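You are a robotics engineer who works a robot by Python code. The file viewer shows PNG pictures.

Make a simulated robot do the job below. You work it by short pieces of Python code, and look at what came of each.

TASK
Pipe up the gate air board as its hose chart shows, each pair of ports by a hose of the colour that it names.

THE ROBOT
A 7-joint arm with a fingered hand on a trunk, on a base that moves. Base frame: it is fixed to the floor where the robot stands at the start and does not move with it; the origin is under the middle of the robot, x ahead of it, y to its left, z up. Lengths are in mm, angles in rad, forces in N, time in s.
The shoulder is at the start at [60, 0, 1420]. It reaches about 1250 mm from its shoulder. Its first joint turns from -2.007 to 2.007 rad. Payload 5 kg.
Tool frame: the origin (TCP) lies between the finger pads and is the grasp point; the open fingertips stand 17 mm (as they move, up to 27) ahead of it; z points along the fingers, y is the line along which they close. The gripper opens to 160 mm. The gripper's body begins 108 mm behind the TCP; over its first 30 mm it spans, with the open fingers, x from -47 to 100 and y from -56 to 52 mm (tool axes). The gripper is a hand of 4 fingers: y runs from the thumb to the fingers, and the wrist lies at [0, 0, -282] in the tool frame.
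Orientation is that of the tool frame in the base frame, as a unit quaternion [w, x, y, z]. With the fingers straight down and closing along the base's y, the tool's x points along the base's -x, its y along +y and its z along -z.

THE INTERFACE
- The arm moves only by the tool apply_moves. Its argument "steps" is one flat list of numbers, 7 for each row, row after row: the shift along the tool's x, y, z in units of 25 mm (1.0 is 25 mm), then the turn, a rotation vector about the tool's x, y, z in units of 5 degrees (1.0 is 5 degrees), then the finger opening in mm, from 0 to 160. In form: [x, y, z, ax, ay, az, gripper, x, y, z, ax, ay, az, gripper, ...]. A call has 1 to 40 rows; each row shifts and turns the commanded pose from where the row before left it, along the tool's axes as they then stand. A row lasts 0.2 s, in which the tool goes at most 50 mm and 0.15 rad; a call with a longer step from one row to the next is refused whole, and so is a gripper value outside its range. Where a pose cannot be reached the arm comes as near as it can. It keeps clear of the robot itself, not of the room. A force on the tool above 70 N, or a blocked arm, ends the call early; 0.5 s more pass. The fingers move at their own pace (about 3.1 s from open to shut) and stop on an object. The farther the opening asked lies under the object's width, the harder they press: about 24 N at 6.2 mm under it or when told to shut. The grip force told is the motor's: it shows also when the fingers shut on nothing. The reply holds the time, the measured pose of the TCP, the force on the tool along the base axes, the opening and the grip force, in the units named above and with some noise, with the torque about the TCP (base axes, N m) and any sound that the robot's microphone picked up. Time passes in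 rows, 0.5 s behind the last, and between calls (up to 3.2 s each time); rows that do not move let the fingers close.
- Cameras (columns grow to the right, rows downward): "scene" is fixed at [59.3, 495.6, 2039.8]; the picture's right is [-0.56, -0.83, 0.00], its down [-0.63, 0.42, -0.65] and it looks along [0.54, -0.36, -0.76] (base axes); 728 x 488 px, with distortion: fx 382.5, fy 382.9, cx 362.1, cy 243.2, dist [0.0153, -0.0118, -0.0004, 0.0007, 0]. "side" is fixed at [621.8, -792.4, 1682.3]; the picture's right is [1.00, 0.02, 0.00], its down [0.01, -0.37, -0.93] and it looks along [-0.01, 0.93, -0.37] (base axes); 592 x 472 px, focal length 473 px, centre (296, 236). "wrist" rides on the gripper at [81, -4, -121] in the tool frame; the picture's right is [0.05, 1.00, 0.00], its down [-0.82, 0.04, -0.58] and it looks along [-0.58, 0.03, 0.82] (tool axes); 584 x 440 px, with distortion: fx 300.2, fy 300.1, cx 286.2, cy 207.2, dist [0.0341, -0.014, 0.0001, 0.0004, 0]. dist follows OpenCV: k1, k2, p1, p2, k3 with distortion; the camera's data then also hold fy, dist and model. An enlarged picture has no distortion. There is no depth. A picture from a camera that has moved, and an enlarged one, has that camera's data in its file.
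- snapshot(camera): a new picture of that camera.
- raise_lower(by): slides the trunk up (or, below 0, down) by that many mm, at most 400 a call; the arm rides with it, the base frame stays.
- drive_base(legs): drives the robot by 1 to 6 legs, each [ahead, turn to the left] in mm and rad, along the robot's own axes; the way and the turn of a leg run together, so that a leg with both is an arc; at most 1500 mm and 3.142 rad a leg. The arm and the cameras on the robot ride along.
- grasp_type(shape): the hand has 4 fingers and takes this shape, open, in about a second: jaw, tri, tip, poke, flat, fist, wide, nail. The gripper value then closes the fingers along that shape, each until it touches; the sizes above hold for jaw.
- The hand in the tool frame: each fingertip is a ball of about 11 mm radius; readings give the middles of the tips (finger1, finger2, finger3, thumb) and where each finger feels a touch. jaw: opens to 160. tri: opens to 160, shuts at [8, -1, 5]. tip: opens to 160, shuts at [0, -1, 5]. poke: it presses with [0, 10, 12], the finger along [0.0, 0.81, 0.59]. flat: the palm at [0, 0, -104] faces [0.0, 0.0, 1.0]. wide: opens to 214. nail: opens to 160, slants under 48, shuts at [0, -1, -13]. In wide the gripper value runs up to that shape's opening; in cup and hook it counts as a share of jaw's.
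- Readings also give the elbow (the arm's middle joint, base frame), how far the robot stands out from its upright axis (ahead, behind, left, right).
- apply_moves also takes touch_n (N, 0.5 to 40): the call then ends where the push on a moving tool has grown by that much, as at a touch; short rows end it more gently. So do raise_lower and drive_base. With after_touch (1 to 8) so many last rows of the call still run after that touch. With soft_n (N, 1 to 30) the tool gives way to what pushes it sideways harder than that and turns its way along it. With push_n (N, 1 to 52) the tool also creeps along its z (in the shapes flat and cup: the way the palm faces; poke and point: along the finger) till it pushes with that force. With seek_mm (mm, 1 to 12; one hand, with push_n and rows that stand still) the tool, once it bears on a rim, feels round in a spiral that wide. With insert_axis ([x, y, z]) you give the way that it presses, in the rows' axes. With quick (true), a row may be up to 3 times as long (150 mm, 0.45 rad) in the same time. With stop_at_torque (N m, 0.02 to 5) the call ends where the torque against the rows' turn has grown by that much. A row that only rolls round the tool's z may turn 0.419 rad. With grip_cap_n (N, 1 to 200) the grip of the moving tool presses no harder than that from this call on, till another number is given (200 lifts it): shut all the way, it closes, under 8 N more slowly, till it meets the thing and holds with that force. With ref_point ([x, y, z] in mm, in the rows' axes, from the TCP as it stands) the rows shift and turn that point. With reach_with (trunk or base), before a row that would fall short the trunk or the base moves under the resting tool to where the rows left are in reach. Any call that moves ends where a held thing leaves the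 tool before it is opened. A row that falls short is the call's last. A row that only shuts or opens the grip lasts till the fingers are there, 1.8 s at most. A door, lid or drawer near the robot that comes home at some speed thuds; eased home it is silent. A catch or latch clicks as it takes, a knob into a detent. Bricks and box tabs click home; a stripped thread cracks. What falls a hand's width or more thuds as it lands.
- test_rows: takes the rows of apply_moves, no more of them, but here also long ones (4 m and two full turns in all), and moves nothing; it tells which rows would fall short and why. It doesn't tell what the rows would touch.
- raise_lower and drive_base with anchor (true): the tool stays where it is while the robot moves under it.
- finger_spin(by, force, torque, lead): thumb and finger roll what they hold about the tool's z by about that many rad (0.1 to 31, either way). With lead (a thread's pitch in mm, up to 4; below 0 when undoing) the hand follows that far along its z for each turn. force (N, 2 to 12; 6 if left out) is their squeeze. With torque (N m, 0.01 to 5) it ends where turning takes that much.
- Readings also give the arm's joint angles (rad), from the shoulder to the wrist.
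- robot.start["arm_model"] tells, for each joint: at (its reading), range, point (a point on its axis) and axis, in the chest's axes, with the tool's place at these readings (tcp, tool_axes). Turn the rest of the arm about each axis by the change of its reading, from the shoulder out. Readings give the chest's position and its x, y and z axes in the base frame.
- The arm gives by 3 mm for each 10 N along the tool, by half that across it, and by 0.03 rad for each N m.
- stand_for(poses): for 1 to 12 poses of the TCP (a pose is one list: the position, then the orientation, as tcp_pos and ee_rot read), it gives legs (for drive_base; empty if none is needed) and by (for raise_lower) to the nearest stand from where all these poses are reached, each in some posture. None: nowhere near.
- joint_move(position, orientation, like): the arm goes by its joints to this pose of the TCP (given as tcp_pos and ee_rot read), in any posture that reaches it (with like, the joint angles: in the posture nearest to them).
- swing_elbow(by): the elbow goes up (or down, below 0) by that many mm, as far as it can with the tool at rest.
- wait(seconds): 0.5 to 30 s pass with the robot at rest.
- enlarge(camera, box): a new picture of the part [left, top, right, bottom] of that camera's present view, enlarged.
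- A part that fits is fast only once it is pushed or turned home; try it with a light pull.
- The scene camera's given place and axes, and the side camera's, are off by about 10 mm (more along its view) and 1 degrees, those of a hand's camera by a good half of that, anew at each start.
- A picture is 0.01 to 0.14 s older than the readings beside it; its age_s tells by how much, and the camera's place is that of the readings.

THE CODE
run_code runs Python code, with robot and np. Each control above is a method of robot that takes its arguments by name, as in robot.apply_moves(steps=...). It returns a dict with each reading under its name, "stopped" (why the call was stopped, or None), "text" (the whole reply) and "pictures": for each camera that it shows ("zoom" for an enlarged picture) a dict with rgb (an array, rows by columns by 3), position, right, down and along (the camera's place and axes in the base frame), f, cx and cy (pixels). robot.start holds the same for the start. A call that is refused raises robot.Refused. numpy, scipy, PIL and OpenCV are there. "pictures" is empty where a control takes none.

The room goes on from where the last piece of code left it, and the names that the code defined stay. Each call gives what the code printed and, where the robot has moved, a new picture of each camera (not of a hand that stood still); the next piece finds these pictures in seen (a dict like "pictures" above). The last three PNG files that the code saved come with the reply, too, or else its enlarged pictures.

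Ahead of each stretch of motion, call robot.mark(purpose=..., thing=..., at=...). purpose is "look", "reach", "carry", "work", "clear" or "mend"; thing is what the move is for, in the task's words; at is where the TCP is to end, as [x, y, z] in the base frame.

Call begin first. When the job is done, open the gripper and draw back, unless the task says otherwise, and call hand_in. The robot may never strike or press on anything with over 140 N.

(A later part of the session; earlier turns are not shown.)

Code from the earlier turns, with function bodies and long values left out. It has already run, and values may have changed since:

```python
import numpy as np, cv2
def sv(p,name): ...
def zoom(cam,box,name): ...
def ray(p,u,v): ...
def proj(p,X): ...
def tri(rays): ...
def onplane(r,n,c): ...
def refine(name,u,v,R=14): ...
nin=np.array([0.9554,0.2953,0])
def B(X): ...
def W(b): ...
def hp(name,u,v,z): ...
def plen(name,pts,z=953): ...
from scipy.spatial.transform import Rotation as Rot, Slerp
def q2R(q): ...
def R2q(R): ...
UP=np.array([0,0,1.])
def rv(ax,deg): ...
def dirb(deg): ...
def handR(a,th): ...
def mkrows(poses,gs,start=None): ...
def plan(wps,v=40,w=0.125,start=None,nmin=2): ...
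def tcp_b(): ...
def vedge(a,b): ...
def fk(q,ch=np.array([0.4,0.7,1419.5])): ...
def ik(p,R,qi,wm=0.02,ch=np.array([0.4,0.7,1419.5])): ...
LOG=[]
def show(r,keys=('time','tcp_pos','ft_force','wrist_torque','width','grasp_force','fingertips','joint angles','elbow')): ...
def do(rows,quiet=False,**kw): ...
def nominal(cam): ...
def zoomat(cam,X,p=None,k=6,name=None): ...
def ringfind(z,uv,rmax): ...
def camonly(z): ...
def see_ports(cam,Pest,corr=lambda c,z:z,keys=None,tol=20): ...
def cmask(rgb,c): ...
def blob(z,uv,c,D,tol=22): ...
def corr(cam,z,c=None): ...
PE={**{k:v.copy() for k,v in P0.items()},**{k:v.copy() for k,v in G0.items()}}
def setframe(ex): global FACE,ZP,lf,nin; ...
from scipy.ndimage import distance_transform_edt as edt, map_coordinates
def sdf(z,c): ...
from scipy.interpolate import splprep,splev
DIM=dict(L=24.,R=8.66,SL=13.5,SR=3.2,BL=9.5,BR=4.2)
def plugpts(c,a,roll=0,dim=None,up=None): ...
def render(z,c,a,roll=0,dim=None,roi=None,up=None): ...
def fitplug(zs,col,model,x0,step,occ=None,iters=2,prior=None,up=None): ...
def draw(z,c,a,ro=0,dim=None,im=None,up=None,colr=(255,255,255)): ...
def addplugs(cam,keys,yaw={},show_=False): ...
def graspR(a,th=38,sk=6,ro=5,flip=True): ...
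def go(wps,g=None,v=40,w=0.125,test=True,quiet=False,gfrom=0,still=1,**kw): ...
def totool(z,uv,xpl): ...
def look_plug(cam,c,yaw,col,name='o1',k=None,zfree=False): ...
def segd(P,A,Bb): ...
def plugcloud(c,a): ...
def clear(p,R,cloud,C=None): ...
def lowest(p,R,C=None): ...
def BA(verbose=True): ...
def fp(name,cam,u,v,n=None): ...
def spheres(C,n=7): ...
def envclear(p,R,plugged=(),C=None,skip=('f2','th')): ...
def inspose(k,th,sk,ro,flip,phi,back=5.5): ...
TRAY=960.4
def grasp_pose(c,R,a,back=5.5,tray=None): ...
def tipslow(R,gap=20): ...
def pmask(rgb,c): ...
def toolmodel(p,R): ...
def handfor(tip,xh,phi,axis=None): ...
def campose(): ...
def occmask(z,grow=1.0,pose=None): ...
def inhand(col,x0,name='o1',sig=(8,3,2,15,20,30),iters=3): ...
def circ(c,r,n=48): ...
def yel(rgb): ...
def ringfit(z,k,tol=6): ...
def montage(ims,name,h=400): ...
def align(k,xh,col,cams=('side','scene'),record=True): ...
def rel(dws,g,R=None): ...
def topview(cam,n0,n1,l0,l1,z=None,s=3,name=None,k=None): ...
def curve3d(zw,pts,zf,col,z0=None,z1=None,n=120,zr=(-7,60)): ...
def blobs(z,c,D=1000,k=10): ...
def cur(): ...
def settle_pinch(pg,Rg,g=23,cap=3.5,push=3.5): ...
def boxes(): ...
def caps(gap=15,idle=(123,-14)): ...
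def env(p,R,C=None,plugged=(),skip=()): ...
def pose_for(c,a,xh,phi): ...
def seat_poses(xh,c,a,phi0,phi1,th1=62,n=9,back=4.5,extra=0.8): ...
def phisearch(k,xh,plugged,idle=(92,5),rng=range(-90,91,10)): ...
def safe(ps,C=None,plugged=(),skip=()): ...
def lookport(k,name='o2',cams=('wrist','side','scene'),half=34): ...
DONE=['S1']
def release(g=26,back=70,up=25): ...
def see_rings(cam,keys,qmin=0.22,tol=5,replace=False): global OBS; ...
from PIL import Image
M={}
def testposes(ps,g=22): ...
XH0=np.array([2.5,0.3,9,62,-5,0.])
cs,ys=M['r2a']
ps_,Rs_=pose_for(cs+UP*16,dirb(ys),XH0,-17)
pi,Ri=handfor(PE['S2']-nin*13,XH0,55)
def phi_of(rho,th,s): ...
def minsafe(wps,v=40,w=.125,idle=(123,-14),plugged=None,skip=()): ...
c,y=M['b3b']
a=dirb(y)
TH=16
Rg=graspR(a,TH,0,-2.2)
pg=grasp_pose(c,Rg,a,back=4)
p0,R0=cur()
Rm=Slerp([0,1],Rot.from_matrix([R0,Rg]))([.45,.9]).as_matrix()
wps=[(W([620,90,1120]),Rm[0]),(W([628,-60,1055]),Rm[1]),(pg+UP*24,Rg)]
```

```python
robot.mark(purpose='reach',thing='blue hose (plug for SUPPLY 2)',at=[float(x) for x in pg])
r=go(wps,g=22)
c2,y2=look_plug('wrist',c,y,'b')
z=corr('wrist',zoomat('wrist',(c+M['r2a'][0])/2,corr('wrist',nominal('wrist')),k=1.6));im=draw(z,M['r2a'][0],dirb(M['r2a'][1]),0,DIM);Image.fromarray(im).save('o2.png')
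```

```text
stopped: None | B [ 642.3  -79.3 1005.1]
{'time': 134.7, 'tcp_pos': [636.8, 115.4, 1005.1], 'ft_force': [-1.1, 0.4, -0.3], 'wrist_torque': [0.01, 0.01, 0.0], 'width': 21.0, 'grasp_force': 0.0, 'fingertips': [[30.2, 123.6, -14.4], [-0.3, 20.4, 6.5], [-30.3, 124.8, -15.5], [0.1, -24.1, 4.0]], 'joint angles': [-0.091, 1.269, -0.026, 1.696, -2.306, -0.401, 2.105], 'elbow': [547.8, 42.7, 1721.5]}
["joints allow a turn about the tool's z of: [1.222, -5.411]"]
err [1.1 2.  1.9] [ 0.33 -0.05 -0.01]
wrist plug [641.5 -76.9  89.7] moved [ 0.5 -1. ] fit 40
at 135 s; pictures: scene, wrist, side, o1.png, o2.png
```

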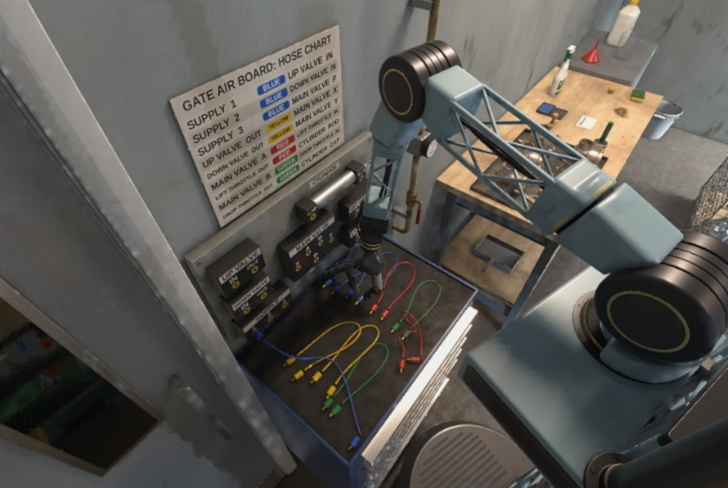

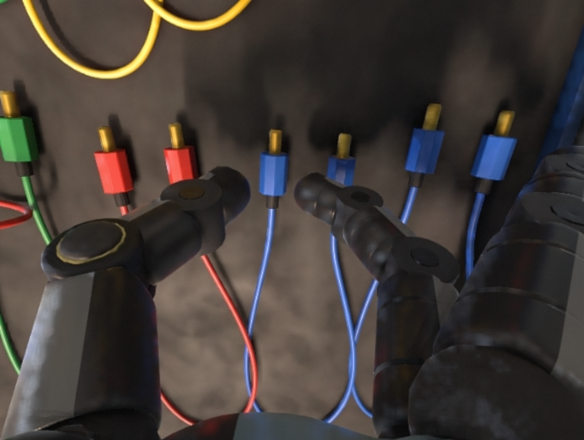

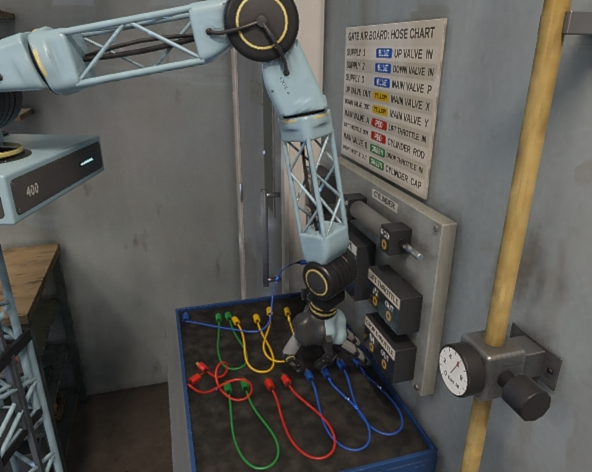

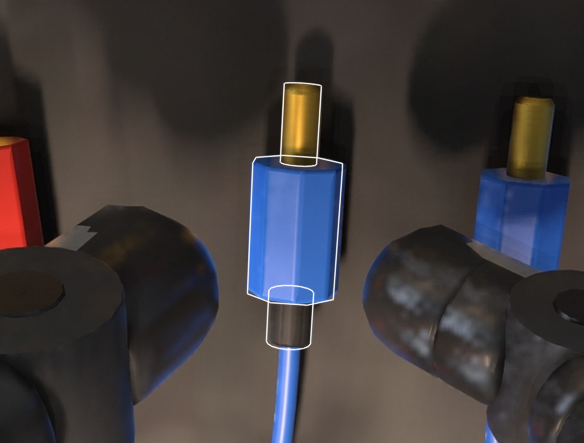

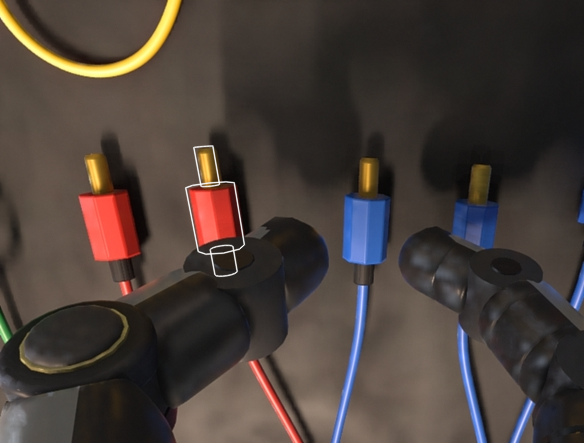

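```python
cs,ys=look_plug('wrist',*M['r2a'],'r',name=None)
a=dirb(y2);Rg=graspR(a,TH,0,-2.2);pg=grasp_pose(c2,Rg,a,back=4)
r=settle_pinch(pg,Rg,g=22,cap=4)
p,R=cur();ct=R.T@(c2-p);at=R.T@a
xh=np.r_[ct[0],0.3,ct[2],np.degrees(np.arctan2(at[2],at[0])),0,0];print('xh',xh.round(1),ct.round(1))
if r['width']>5:
    ph,Rh=pose_for(cs+dirb(ys)*2+UP*23.5,dirb(ys),xh,-8)
    robot.mark(purpose='carry',thing='blue hose plug: onto a rest to deepen the grip',at=[float(x) for x in ph])
    r=go([(p+UP*14,R),((p+ph)/2*[1,1,0]+UP*(ph[2]+1),Slerp([0,1],Rot.from_matrix([R,Rh]))(.5).as_matrix()),(ph,Rh)],g=0,v=12,w=.06)
    xh=inhand('b',xh,sig=(4,2,2,10,8,30))
```

```text
wrist plug [585.7 -76.9  97.4] moved [ 0.7 -0.5] fit 104
stopped: None | B [640.2 -80.7 980.5]
{'time': 137.8, 'tcp_pos': [635.2, 113.5, 980.5], 'ft_force': [1.5, 0.6, 1.4], 'wrist_torque': [0.03, -0.01, -0.01], 'width': 11.0, 'grasp_force': 3.8, 'fingertips': [[29.8, 122.0, -11.7], [0.3, 14.4, 6.5], [-30.4, 121.1, -11.7], [-0.2, -18.4, 4.0]], 'joint angles': [-0.082, 1.316, -0.014, 1.665, -2.313, -0.38, 2.124], 'elbow': [551.2, 39.1, 1697.1]}
['mean force: [0.54, 0.15, 2.09]', 'touch: [-, [-2.1, 9.0, 11.3], -, [-1.0, -7.7, 7.4]]', "joints allow a turn about the tool's z of: [1.047, -5.411]"]
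xh [-0.3  0.3 12.1 15.9  0.   0. ] [-0.3  0.6 12.1]
stopped: None | B [ 582.7  -78.4 1002.5]
{'time': 140.0, 'tcp_pos': [579.6, 98.5, 1002.5], 'ft_force': [0.6, 0.9, 0.3], 'wrist_torque': [0.01, 0.0, 0.04], 'width': 7.5, 'grasp_force': 3.4, 'fingertips': [[29.7, 109.1, -2.4], [0.0, 15.8, 7.4], [-30.2, 109.4, -1.8], [-0.2, -18.4, 4.0]], 'joint angles': [0.284, 1.293, 0.325, 1.92, -2.337, 0.003, 1.7], 'elbow': [536.7, -123.5, 1712.7]}
['touch: [-, [-1.3, 6.8, 10.1], -, [-1.4, -8.1, 9.3]]', "joints allow a turn about the tool's z of: [2.094, -5.236]"]
err [-1.3 -0.2 -0.8] [0.24 0.07 0.25]
in hand [ 0.6 -0.7 12.7 17.8 -1.4  6.9] fit 71 tip [580.8 -50.5 989.6] pitch -1.9 yaw 98.8
at 140 s; pictures: scene, wrist, side, o1.png
```

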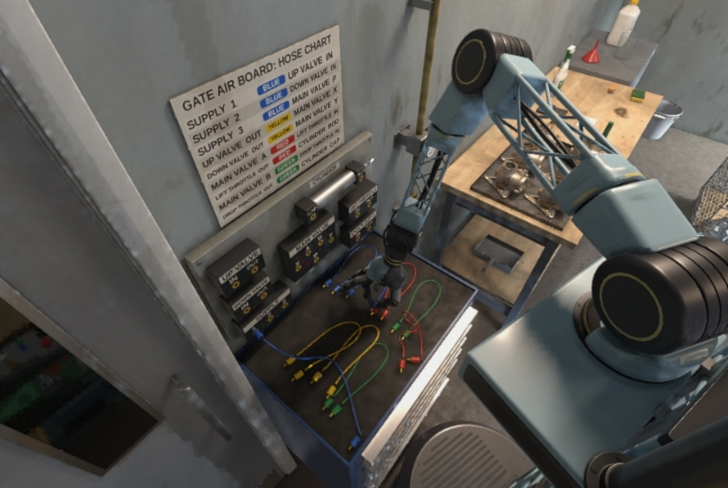

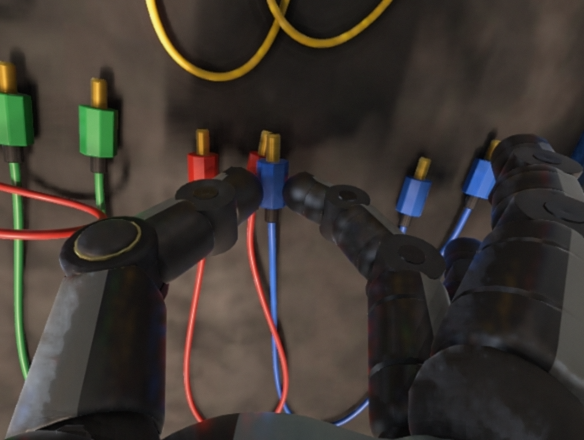

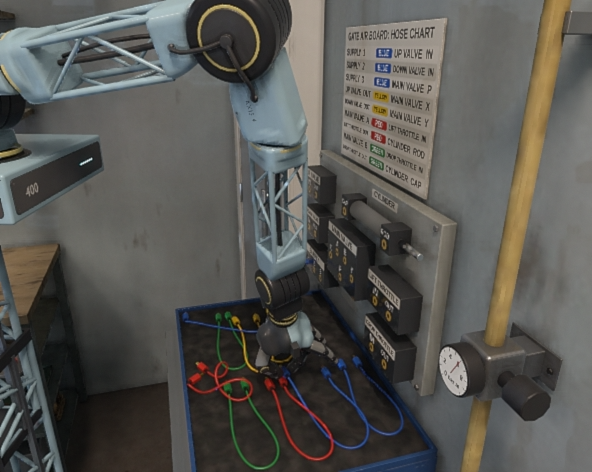

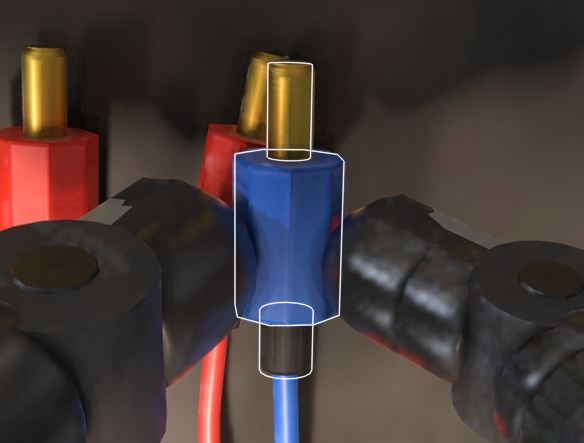

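```python
def look_under(c,yaw,col,xh,name='o1',k=3):
    p,R=campose();hc,ha,hr,_=toolmodel(p,R)(xh)
    z=corr('wrist',zoomat('wrist',c,corr('wrist',nominal('wrist')),k=k));b=B(c);H,Wd=z['rgb'].shape[:2]
    oc=np.maximum(occmask(z),cv2.dilate((render(z,hc,ha,hr,DIM,[0,0,Wd,H],-R[:,1])>0).astype(np.uint8),np.ones((5,5),np.uint8)))
    md=lambda x:(W([x[0],x[1],b[2]]),dirb(x[2]),0,DIM)
    x,fv=fitplug([z],col,md,[b[0],b[1],yaw],[2,2,6],occ=[oc],iters=3)
    if name: Image.fromarray(draw(z,*md(x))).save(name+'.png')
    print('under',x.round(1),'moved',(x[:2]-b[:2]).round(1),'fit',round(fv),'held',B(hc).round(1));return md(x)[0],x[2]
cs2,ys2=look_under(cs,90,'r',xh)
z=zoomat('scene',cs,corr('scene',nominal('scene')),k=9);z2=zoomat('side',cs,corr('side',nominal('side')),k=9);montage([z['rgb'],z2['rgb']],'o2',h=480)
```

```text
under [579.4 -77.3  87.4] moved [-6.3 -0.4] fit 16 held [584.7 -75.7 990.4]
at 140 s; pictures: o1.png, o2.png
```

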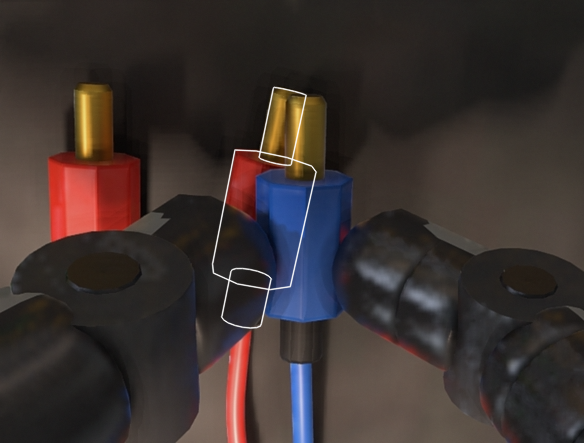

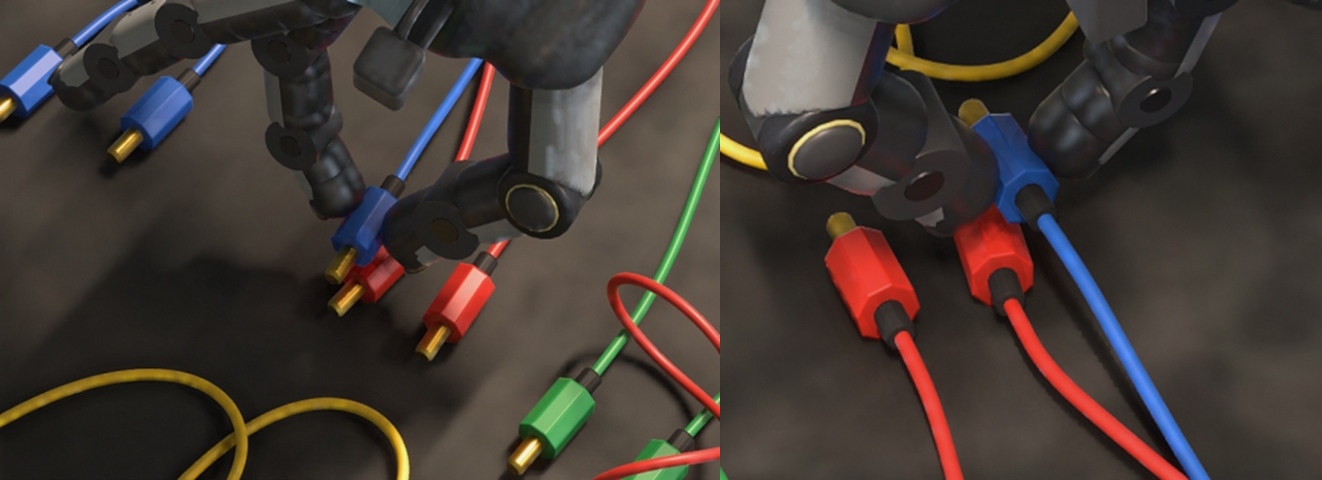

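```python
a=dirb(ys2);cc=cs2+a*2+UP*16.3
xs=xh.copy();xs[4]=-2
p1=pose_for(cc+UP*3.5,a,xs,-8);p2=pose_for(cc,a,xs,-8)
sp,xe=seat_poses(xs,cc,a,-8.5,phi_of(-10,62,-2),th1=62,n=9)
print(lowest(*sp[-1],caps(idle=(117,-9))),xe.round(1))
ps=plan([p1,p2],v=4,w=.06)+[p2]
robot.mark(purpose='work',thing='blue hose plug: deepen the grip on the rest',at=[float(x) for x in sp[-1][0]])
r=do(mkrows(ps,[0]*len(ps)),grip_cap_n=3)
look_under(cs2,ys2,'r',xh,name='o2')
```

```text
{'f2': 16.2, 'th': 8.6, 'f1': 67.0, 'f3': 14.6, 'cam': 113.1, 'palm': 27.6} [ 2.8 -0.7  8.6 62.  -2.   0. ]
stopped: None | B [577.3 -77.2 996.9]
{'time': 142.1, 'tcp_pos': [574.1, 98.1, 996.9], 'ft_force': [-0.2, 0.3, -0.9], 'wrist_torque': [0.01, -0.03, -0.03], 'width': 7.5, 'grasp_force': 2.7, 'fingertips': [[30.3, 110.0, -4.4], [0.0, 15.8, 7.4], [-30.1, 109.7, -4.3], [-0.2, -18.4, 4.0]], 'joint angles': [0.407, 1.347, 0.429, 1.951, -2.368, 0.124, 1.834], 'elbow': [520.4, -180.0, 1685.3]}
['touch: [-, [-1.2, 7.3, 11.1], -, [-1.2, -8.4, 9.5]]', "joints allow a turn about the tool's z of: [2.094, -5.236]"]
under [577.9 -77.   86.9] moved [-1.5  0.4] fit 16 held [579.2 -75.2 984.6]
at 142 s; pictures: scene, wrist, side, o2.png
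```

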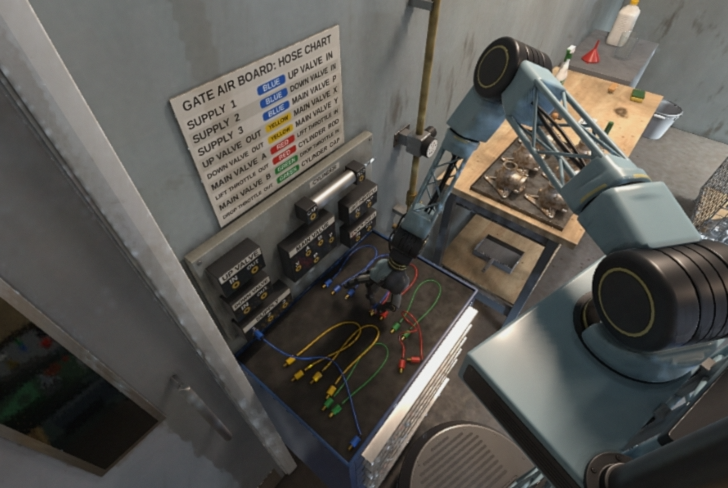

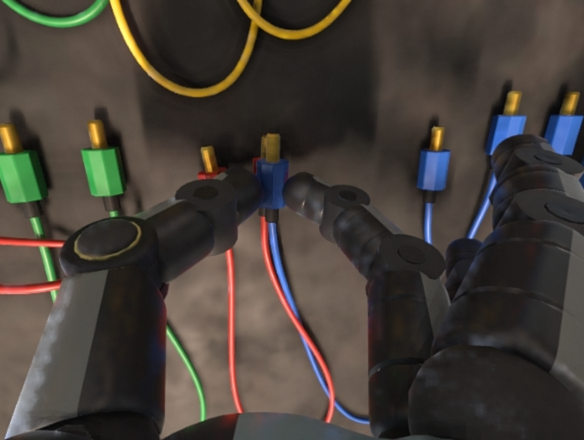

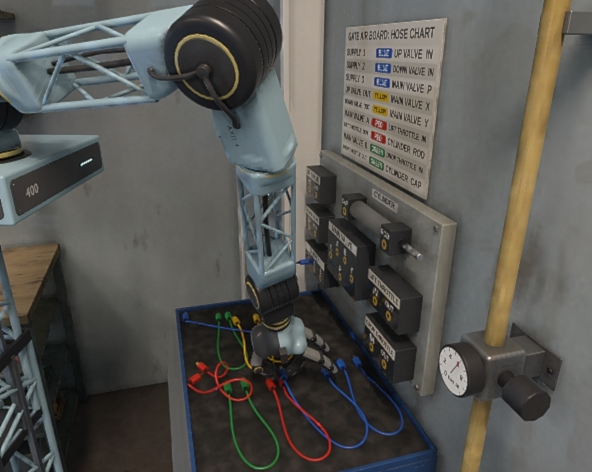

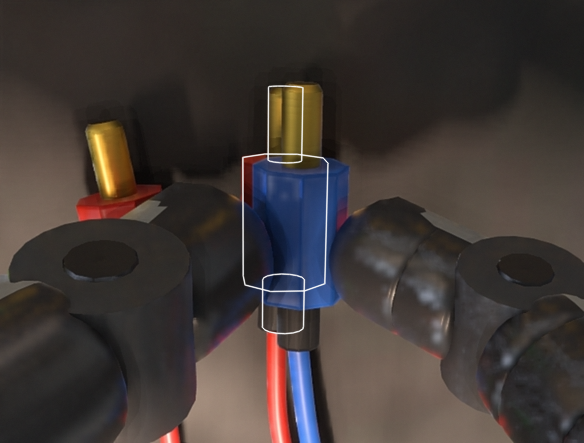

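```python
cc=W([577.3,-75,ZP+16.3]);a=dirb(87)
sp,xe=seat_poses(xs,cc,a,-8.5,phi_of(-10,62,-2),th1=62,n=10)
ps=[pose_for(cc+UP*.3,a,xs,-8)]+sp+[sp[-1]]
rows=mkrows(ps,[0]*len(ps));print(robot.test_rows(steps=rows)['text'][:40])
r=do(rows,grip_cap_n=1.5,touch_n=14)
xh=inhand('b',xe,sig=(4,2,3,10,8,30))
z=zoomat('scene',cs,corr('scene',nominal('scene')),k=9);z2=zoomat('side',cs,corr('side',nominal('side')),k=9);montage([z['rgb'],z2['rgb']],'o2',h=480)
```

```text
every row is in reach
fingertips at the 
stopped: None | B [576.7 -82.2 987. ]
{'time': 144.8, 'tcp_pos': [575.0, 93.1, 987.0], 'ft_force': [1.1, 0.1, 9.0], 'wrist_torque': [-0.06, 0.16, 0.03], 'width': 10.8, 'grasp_force': 1.2, 'fingertips': [[30.1, 117.4, -9.0], [-0.1, 18.2, 6.1], [-30.5, 118.3, -8.5], [0.0, -15.9, 3.0]], 'joint angles': [0.562, 1.607, 0.325, 1.525, -2.433, -0.869, 1.663], 'elbow': [488.8, -252.8, 1552.8]}
['touch: [-, [-1.0, 10.1, 5.9], -, [-6.4, -20.4, -0.3]]', "joints allow a turn about the tool's z of: [1.571, -4.887]"]
in hand [ 2.2  1.1  8.6 54.9 -7.6 -0.3] fit 23 tip [577.1 -50.8 987.9] pitch 6.0 yaw 93.7
at 145 s; pictures: scene, wrist, side, o1.png, o2.png
```

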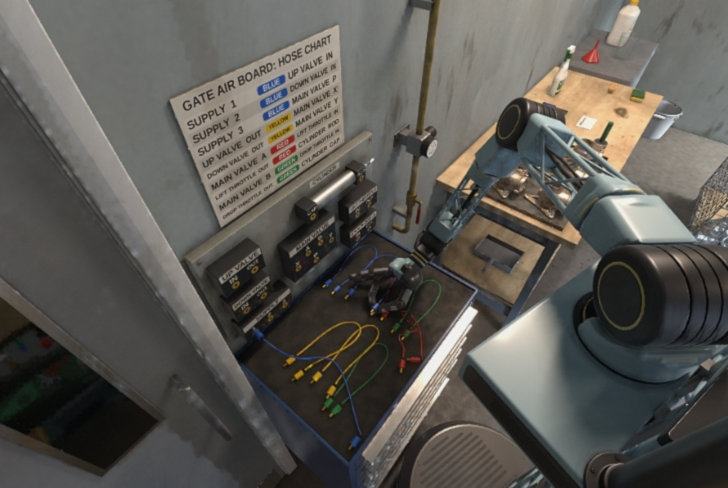

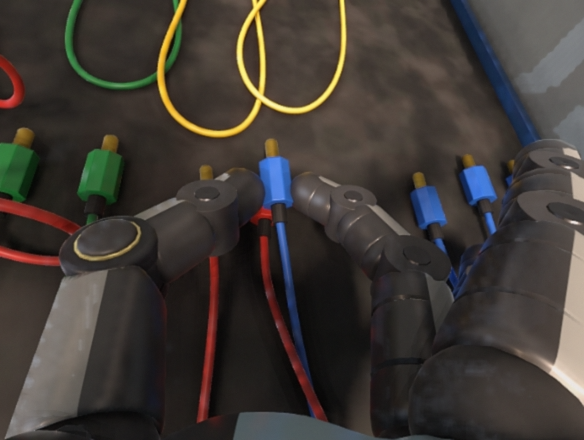

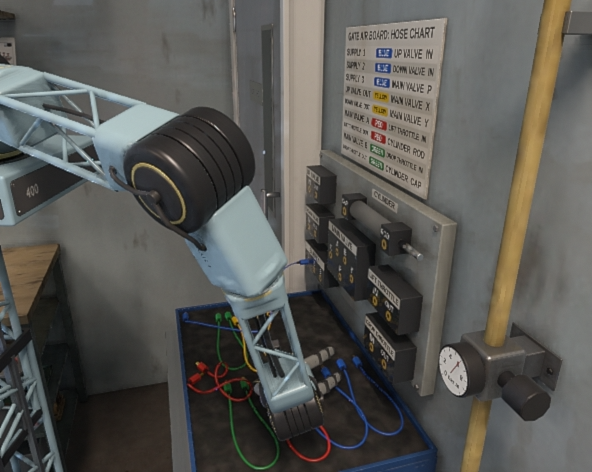

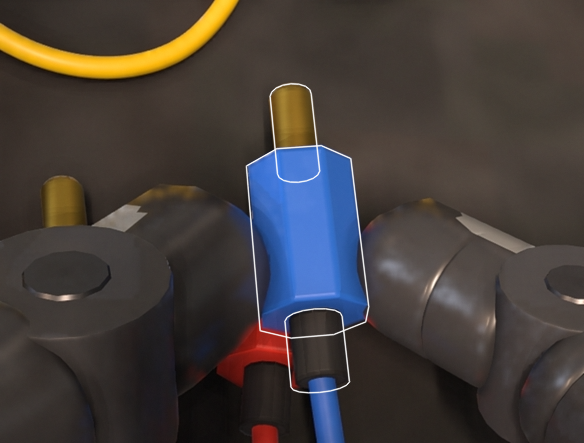

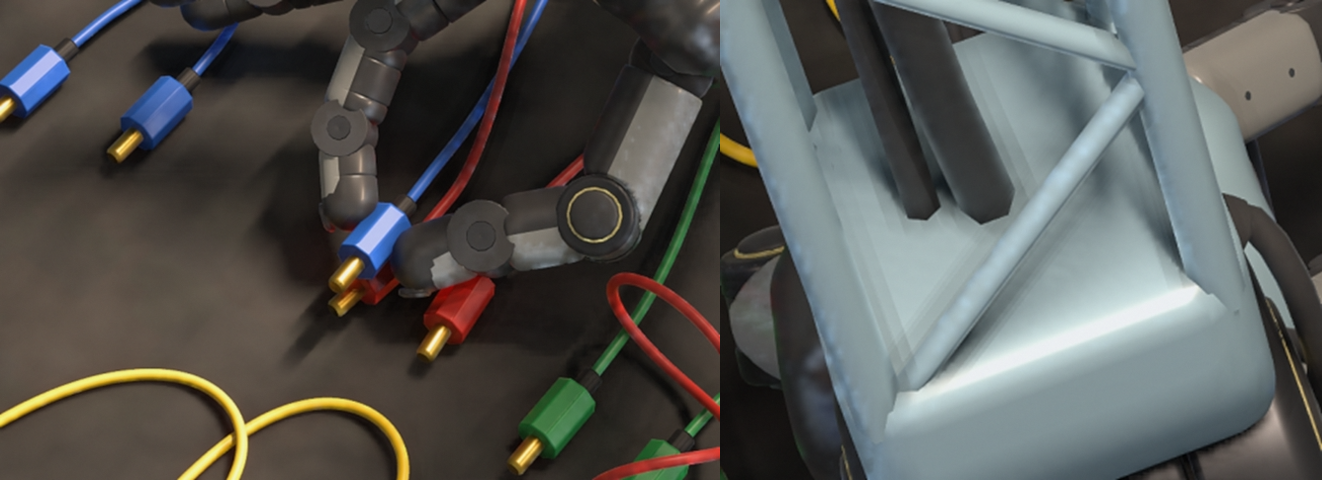

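```python
phisearch('S2',xh,DONE,rng=range(20,91,10))
pi,Ri=handfor(PE['S2']-nin*13,xh,52)
p0,R0=cur();Rm=Slerp([0,1],Rot.from_matrix([R0,Ri]))([.03,.3,.85]).as_matrix()
wps=[(p0+W([2,6,22]),Rm[0]),(W([615,10,1045]),Rm[1]),(W([668,165,1105]),Rm[2]),(pi,Ri)]
print(safe(plan(wps,v=32,w=.11),None,DONE))
robot.mark(purpose='carry',thing='blue hose to SUPPLY 2',at=[float(x) for x in pi])
if min(x[0] for x in safe(plan(wps,v=32,w=.11)[4:],None,DONE))>5:
    r=go(wps,g=0,v=32,w=.11,grip_cap_n=9)
    xh=inhand('b',xh,sig=(4,2,3,10,8,30));e,a,dx=align('S2',xh,'b')
```

```text
S2 20:6(f1/sup) 30:17(f1/sup) 40:20(th/sup) 50:20(th/sup) 60:20(th/sup) 70:20(th/sup) 80:20(th/sup) 90:20(th/sup)
[(10.1, 'f3/tray'), (23.0, 'f3/tray'), (27.1, 'f3/tray'), (27.9, 'f3/tray'), (27.0, 'f3/tray'), (26.2, 'f3/tray'), (26.7, 'f3/tray'), (27.9, 'f3/tray'), (29.8, 'f3/tray'), (32.2, 'f3/tray'), (34.8, 'f3/tray'), (37.5, 'f3/tray'), (40.1, 'f3/tray'), (42.4, 'f3/tray'), (44.2, 'f3/tray'), (45.3, 'f3/tray'), (46.1, 'f3/tray'), (37.6, 'th/sup'), (29.9, 'th/sup'), (27.4, 'th/sup')]
stopped: None | B [ 694.4  199.1 1107.3]
{'time': 149.8, 'tcp_pos': [603.7, 396.7, 1107.3], 'ft_force': [0.2, 0.3, -0.2], 'wrist_torque': [-0.04, -0.02, 0.02], 'width': 9.4, 'grasp_force': 3.9, 'fingertips': [[29.8, 104.8, -0.1], [0.2, 16.3, 6.5], [-30.4, 103.4, -0.2], [-0.7, -17.9, 4.2]], 'joint angles': [0.494, 1.876, 0.833, 2.03, -0.548, -0.913, 1.548], 'elbow': [487.4, -193.6, 1434.1]}
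['touch: [-, [0.6, 8.4, 5.7], -, [0.4, -7.7, 5.5]]', "joints allow a turn about the tool's z of: [0.0, -5.934]"]
err [ 1.   1.9 -0.8] [ 0.36 -0.09 -0.13]
in hand [ 2.2 -0.2  9.7 53.  -4.8  0.7] fit 33 tip [ 727.2  199.8 1103.5] pitch -1.4 yaw -3.2
wrist ring off [0.4 2.5] q 0.63; side ring off [ 0.  -0.1] q 0.28; scene ring off [0. 0.] q 0.64; side depth 2.8 score 0.66 lever 0.04; scene depth 0.4 score 0.34 lever 0.85; 
port - tip [10.4 -0.4  0.8] depth shift 0.4
at 150 s; pictures: scene, wrist, side, o1.png, o2.png
```

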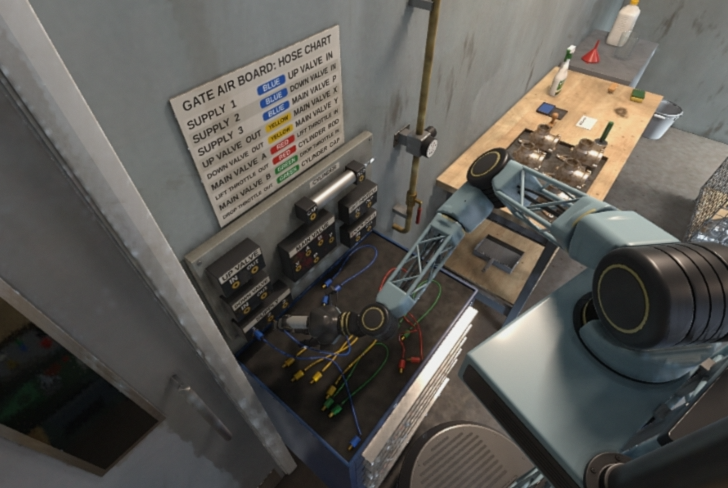

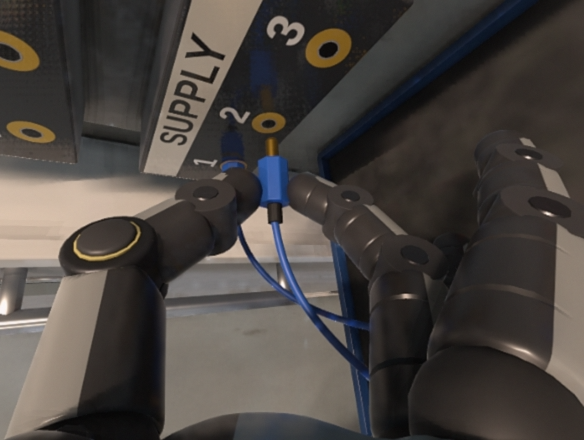

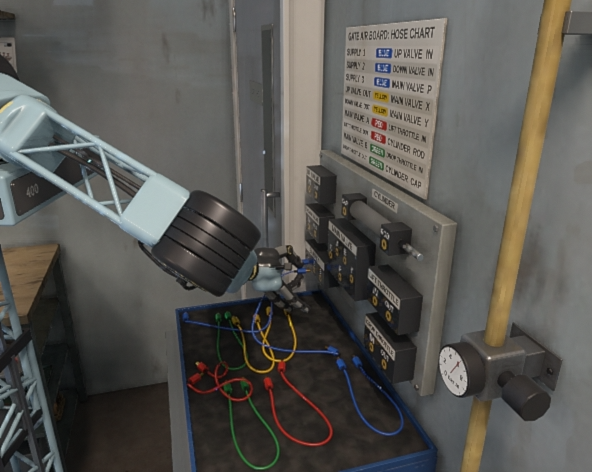

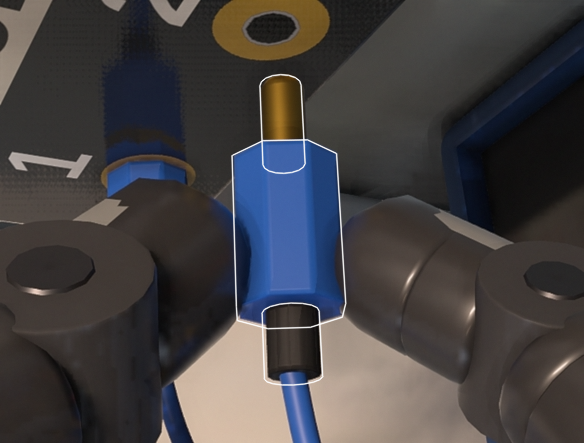

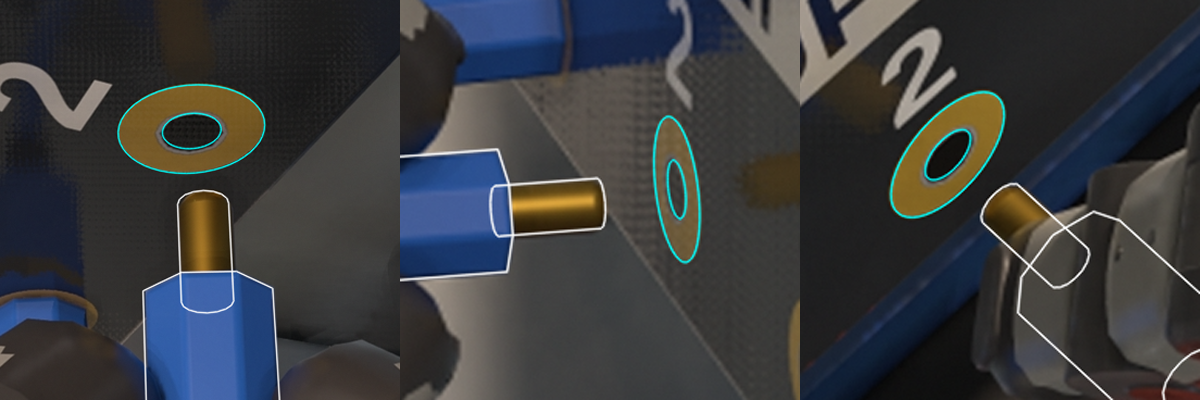

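```python
def feed(k,e,a,xh,depth=14.5,tn=6,rot=True,cap=28):
    p,R=cur();c,a_,_,_=toolmodel(p,R)(xh);tip=c+a_*(12+DIM['SL'])
    ax=np.cross(a,nin);Q=Rot.from_rotvec(ax/np.linalg.norm(ax)*np.arcsin(np.linalg.norm(ax))*(1 if rot else 0))
    ps=[]
    for u,d in [(.5,(e[0]-3)*.4),(1,(e[0]-3)*.8),(1,e[0]-3)]+[(1,e[0]+x) for x in np.arange(-1,depth,2.)]:
        Qu=Rot.from_rotvec(Q.as_rotvec()*u).as_matrix();ps.append((tip+W([d,e[1]*u,e[2]*u])+Qu@(p-tip),Qu@R))
    rows=mkrows(ps,[0]*len(ps),start=(p,R));t=robot.test_rows(steps=rows)['text']
    if not t.startswith('every row'): print('NOT MOVED',t);return None
    robot.mark(purpose='work',thing='push the hose plug into '+NAME[k],at=[float(x) for x in ps[-1][0]])
    r=do(rows,grip_cap_n=cap,touch_n=tn);adv=B(np.array(r['tcp_pos']))[0]-B(ps[2][0])[0]-3;print('stem in by',round(adv,1));r['adv']=adv;return r
def pushhome(F=18,n=6):
    p,R=cur();return do([0,0,0,0,0,0,0]*n,push_n=F,insert_axis=[float(x) for x in R.T@nin])
NAME={'S1':'SUPPLY 1','S2':'SUPPLY 2','S3':'SUPPLY 3','UI':'UP VALVE IN','UO':'UP VALVE OUT','DI':'DOWN VALVE IN','DO':'DOWN VALVE OUT','P':'MAIN VALVE P','X':'MAIN VALVE X','Y':'MAIN VALVE Y','A':'MAIN VALVE A','B':'MAIN VALVE B','LI':'LIFT THROTTLE IN','LO':'LIFT THROTTLE OUT','TI':'DROP THROTTLE IN','TO':'DROP THROTTLE OUT','CAP':'CYLINDER CAP','ROD':'CYLINDER ROD'}
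r=feed('S2',e,a,xh)
if r and r['adv']>6: r=pushhome()
lookport('S2')
```

```text
stopped: stopped in row 11: the force on the tool changed by as much as was asked; the commanded pose now lies on the row's line, as far along as the tool got | B [ 714.1  195.8 1107.1]
{'time': 152.8, 'tcp_pos': [623.5, 399.4, 1107.1], 'ft_force': [-1.4, -1.1, -0.3], 'wrist_torque': [0.0, 0.01, -0.02], 'width': 9.4, 'grasp_force': 24.4, 'fingertips': [[30.7, 94.2, 4.1], [0.1, 15.3, 5.5], [-30.3, 94.0, 4.9], [-0.2, -16.0, 3.9]], 'joint angles': [0.497, 1.861, 0.843, 1.979, -0.6, -0.82, 1.576], 'elbow': [488.0, -196.2, 1441.5]}
['touch: [-, [0.3, 9.3, 5.6], -, [-0.1, -6.5, 4.0]]', "joints allow a turn about the tool's z of: [0.0, -5.934]", "stopped in row 11: the force on the tool changed by as much as was asked; the commanded pose now lies on the row's line, as far along as the tool got"]
stem in by 11.2
stopped: None | B [ 719.9  197.2 1106.9]
{'time': 154.3, 'tcp_pos': [628.6, 402.5, 1106.9], 'ft_force': [-13.2, -4.6, 0.0], 'wrist_torque': [-0.01, 0.03, 0.02], 'width': 10.2, 'grasp_force': 24.1, 'fingertips': [[31.1, 93.8, 4.8], [-0.2, 15.4, 5.8], [-30.3, 94.0, 4.9], [-0.3, -15.8, 3.2]], 'joint angles': [0.492, 1.857, 0.852, 1.963, -0.597, -0.799, 1.583], 'elbow': [488.9, -192.3, 1441.5]}
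['mean force: [-9.25, -3.55, 0.24]', 'touch: [-, [-0.2, 8.6, 6.4], -, [0.5, -7.1, 4.0]]', "joints allow a turn about the tool's z of: [0.0, -5.934]", 'heard: snap']
at 154 s; pictures: scene, wrist, side, o2.png
```

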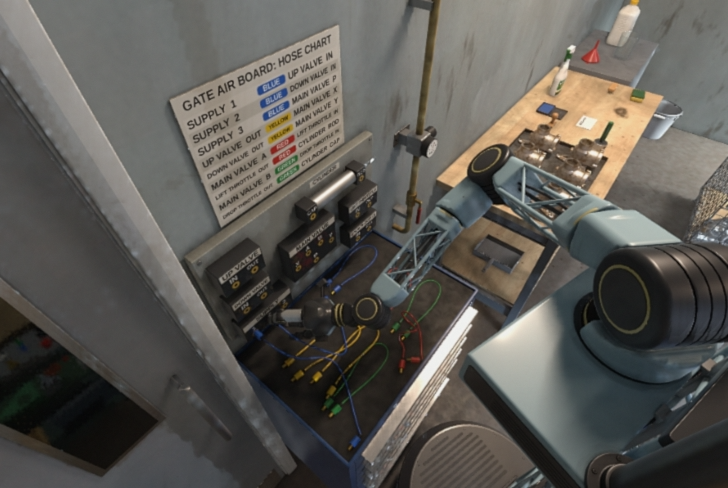

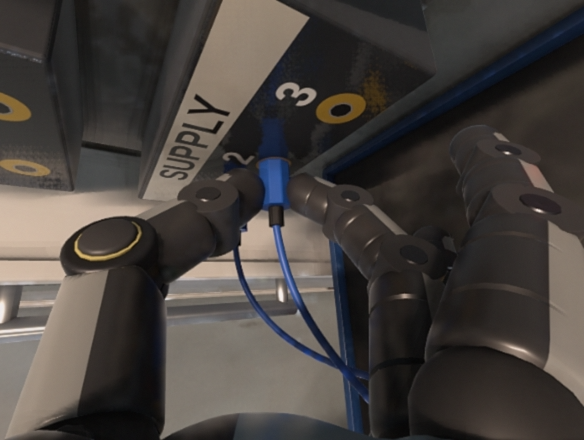

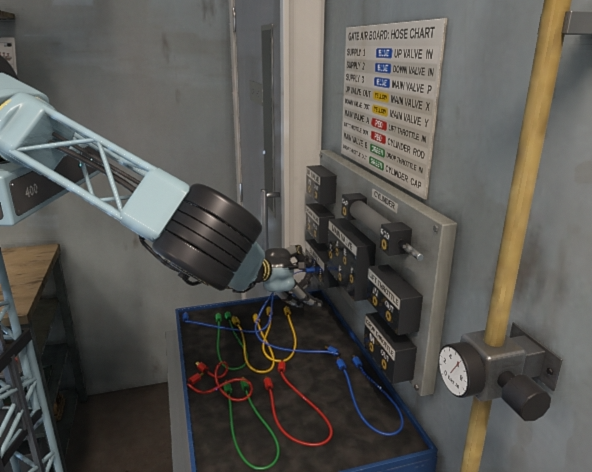

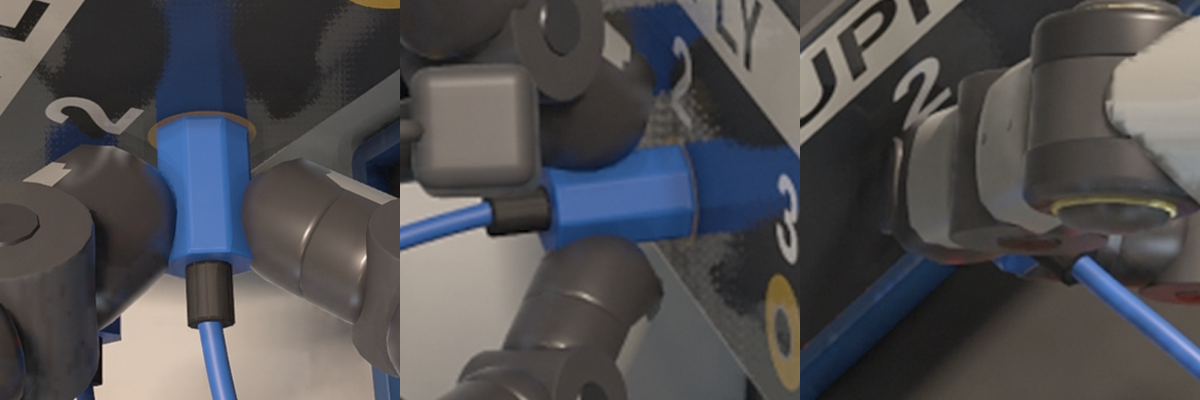

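```python
DONE.append('S2')
def tv(s=2,n0=340,n1=810,l0=-350,l1=330):
    Image.fromarray(topview('side',n0,n1,l0,l1,s=s)).save('o1.png');Image.fromarray(topview('scene',n0,n1,l0,l1,s=s)).save('o2.png')
tv()
```

```text
at 154 s; pictures: o1.png, o2.png
```

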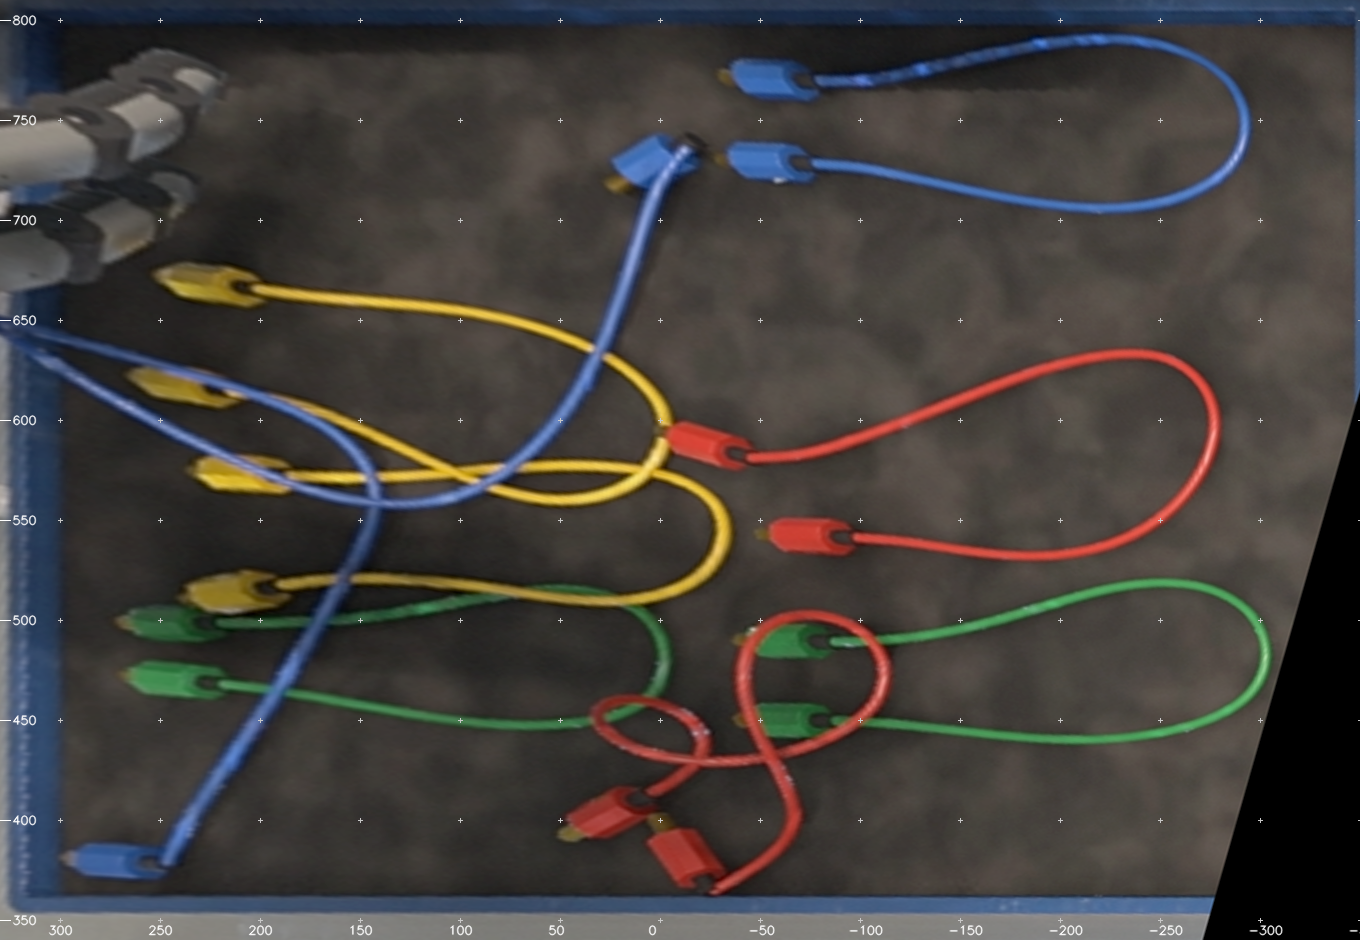

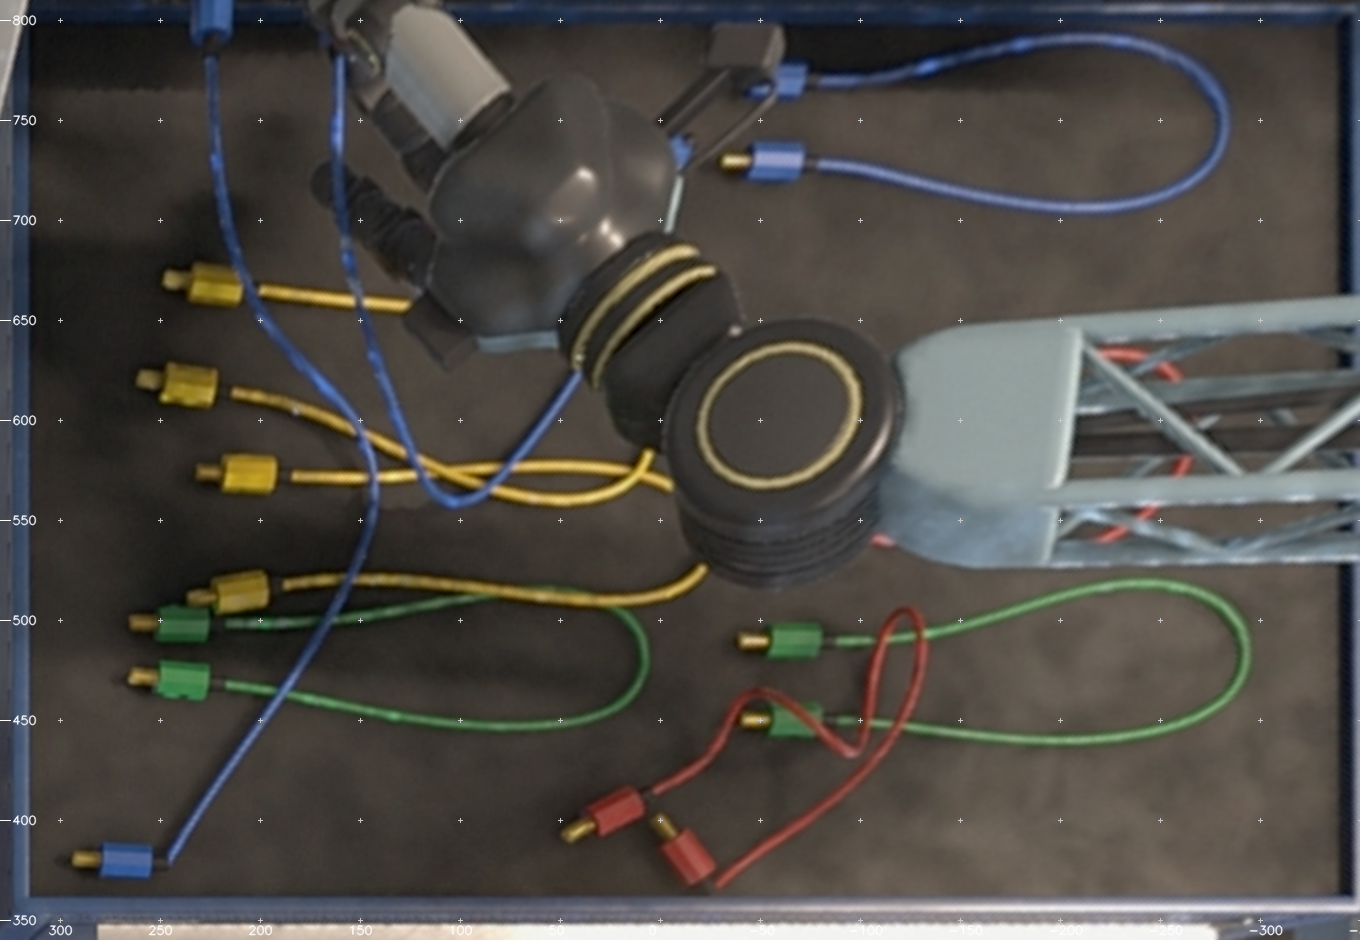

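```python
X=W([715,0,ZP]);z=zoomat('side',X,corr('side',nominal('side')),k=7,name='o1')
c3,y3=look_plug('side',W([729,-1,ZP]),122,'b',name='o2',k=9)
```

```text
side plug [729.5   1.4 120.4] moved [0.5 2.4] fit 54
at 154 s; pictures: o1.png, o2.png
```

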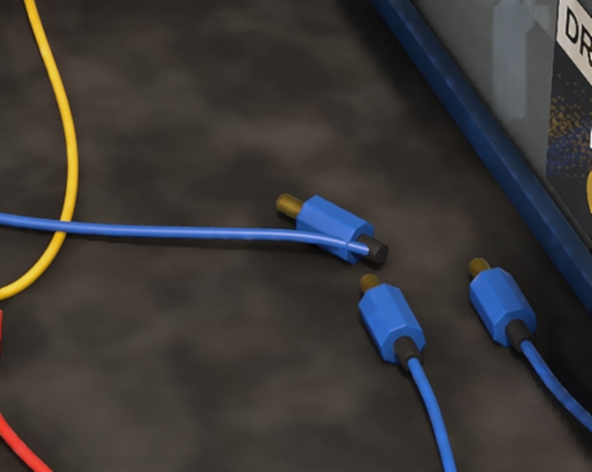

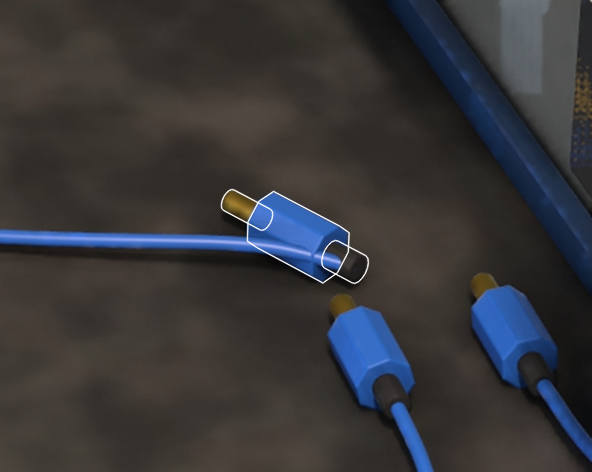

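```python
def bigzoom(cam,X,k): return corr(cam,zoomat(cam,X,corr(cam,nominal(cam)),k=k))
def hose3d(pts,col,cam='side',others=('scene',),k=2.6,zr=(-7,150),n=60,free=True):
    P=np.array([W([a,b,ZP]) for a,b in pts]);Xc=P.mean(0)
    z0=bigzoom(cam,Xc,k);zf=[bigzoom(c,Xc,k if c!='wrist' else 1.05) for c in others]
    tck,_=splprep(P[:,:2].T,s=5,k=min(3,len(P)-1));D=np.array(splev(np.linspace(0,1,n),tck)).T
    DT=[sdf(z,col) for z in zf];zs=np.arange(ZP+zr[0],ZP+zr[1],.5);XX=[];CC=[];o=z0['position']
    for q in D:
        d=np.r_[q,ZP]-o;X=o+np.outer((zs-o[2])/d[2],d);XX.append(X)
        CC.append(sum(np.clip(map_coordinates(D_,(proj(z,X)-.5).T[::-1],order=1,cval=99),-4,6) for z,D_ in zip(zf,DT)))
    T=(zs[:,None]-zs[None])**2*0.08;acc=CC[0]+(zs-ZP)**2;bk=[]
    for c in CC[1:]:
        m=acc[None]+T;bk.append(m.argmin(1));acc=m.min(1)+c
    i=acc.argmin();path=[i]
    for b in bk[::-1]: i=b[i];path.append(i)
    path=path[::-1];X=np.array([XX[j][i] for j,i in enumerate(path)]);C=np.array([CC[j][i] for j,i in enumerate(path)])
    ims=[]
    for z in [z0]+zf:
        im=z['rgb'].copy()
        for u in proj(z,X): cv2.circle(im,(int(u[0]),int(u[1])),1,(255,255,255),-1)
        ims.append(im)
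    montage(ims,'o1',h=480);return X,C
X,C=hose3d([(738,-16),(722,-5),(700,3),(650,22),(600,45),(572,78),(558,125),(565,180),(592,243),(630,305)],'b')
for x,c in list(zip(X,C))[::2]: print((B(x)-[0,0,TRAY]).round(0),round(c,1))
```

```text
[738. -15.   7.] 1.7
[725.  -9.   9.] 1.5
[712.  -1.   8.] 6.0
[699.   6.   7.] 6.0
[686.  12.   6.] 6.0
[672.  19.   4.] 6.0
[658.  25.   3.] 6.0
[644.  31.   2.] 6.0
[630.  39.   1.] 3.1
[616.  45.   2.] -1.7
[604.  53.   2.] -1.9
[592.  63.   2.] -2.0
[582.  72.   3.] -1.0
[573.  80.   6.] -2.0
[565.  88.  10.] -1.0
[560.  95.  15.] -2.1
[556. 101.  20.] -2.5
[554. 110.  24.] -2.6
[552. 115.  31.] -2.8
[553. 120.  37.] -2.2
[554. 126.  42.] -2.0
[557. 132.  47.] -1.4
[560. 136.  53.] -1.1
[565. 140.  58.] -1.1
[570. 144.  63.] -1.8
[575. 149.  67.] -2.0
[581. 153.  72.] -2.0
[586. 156.  77.] -2.1
[592. 161.  81.] -2.1
[597. 164.  85.] -2.1
at 154 s; pictures: o1.png
```

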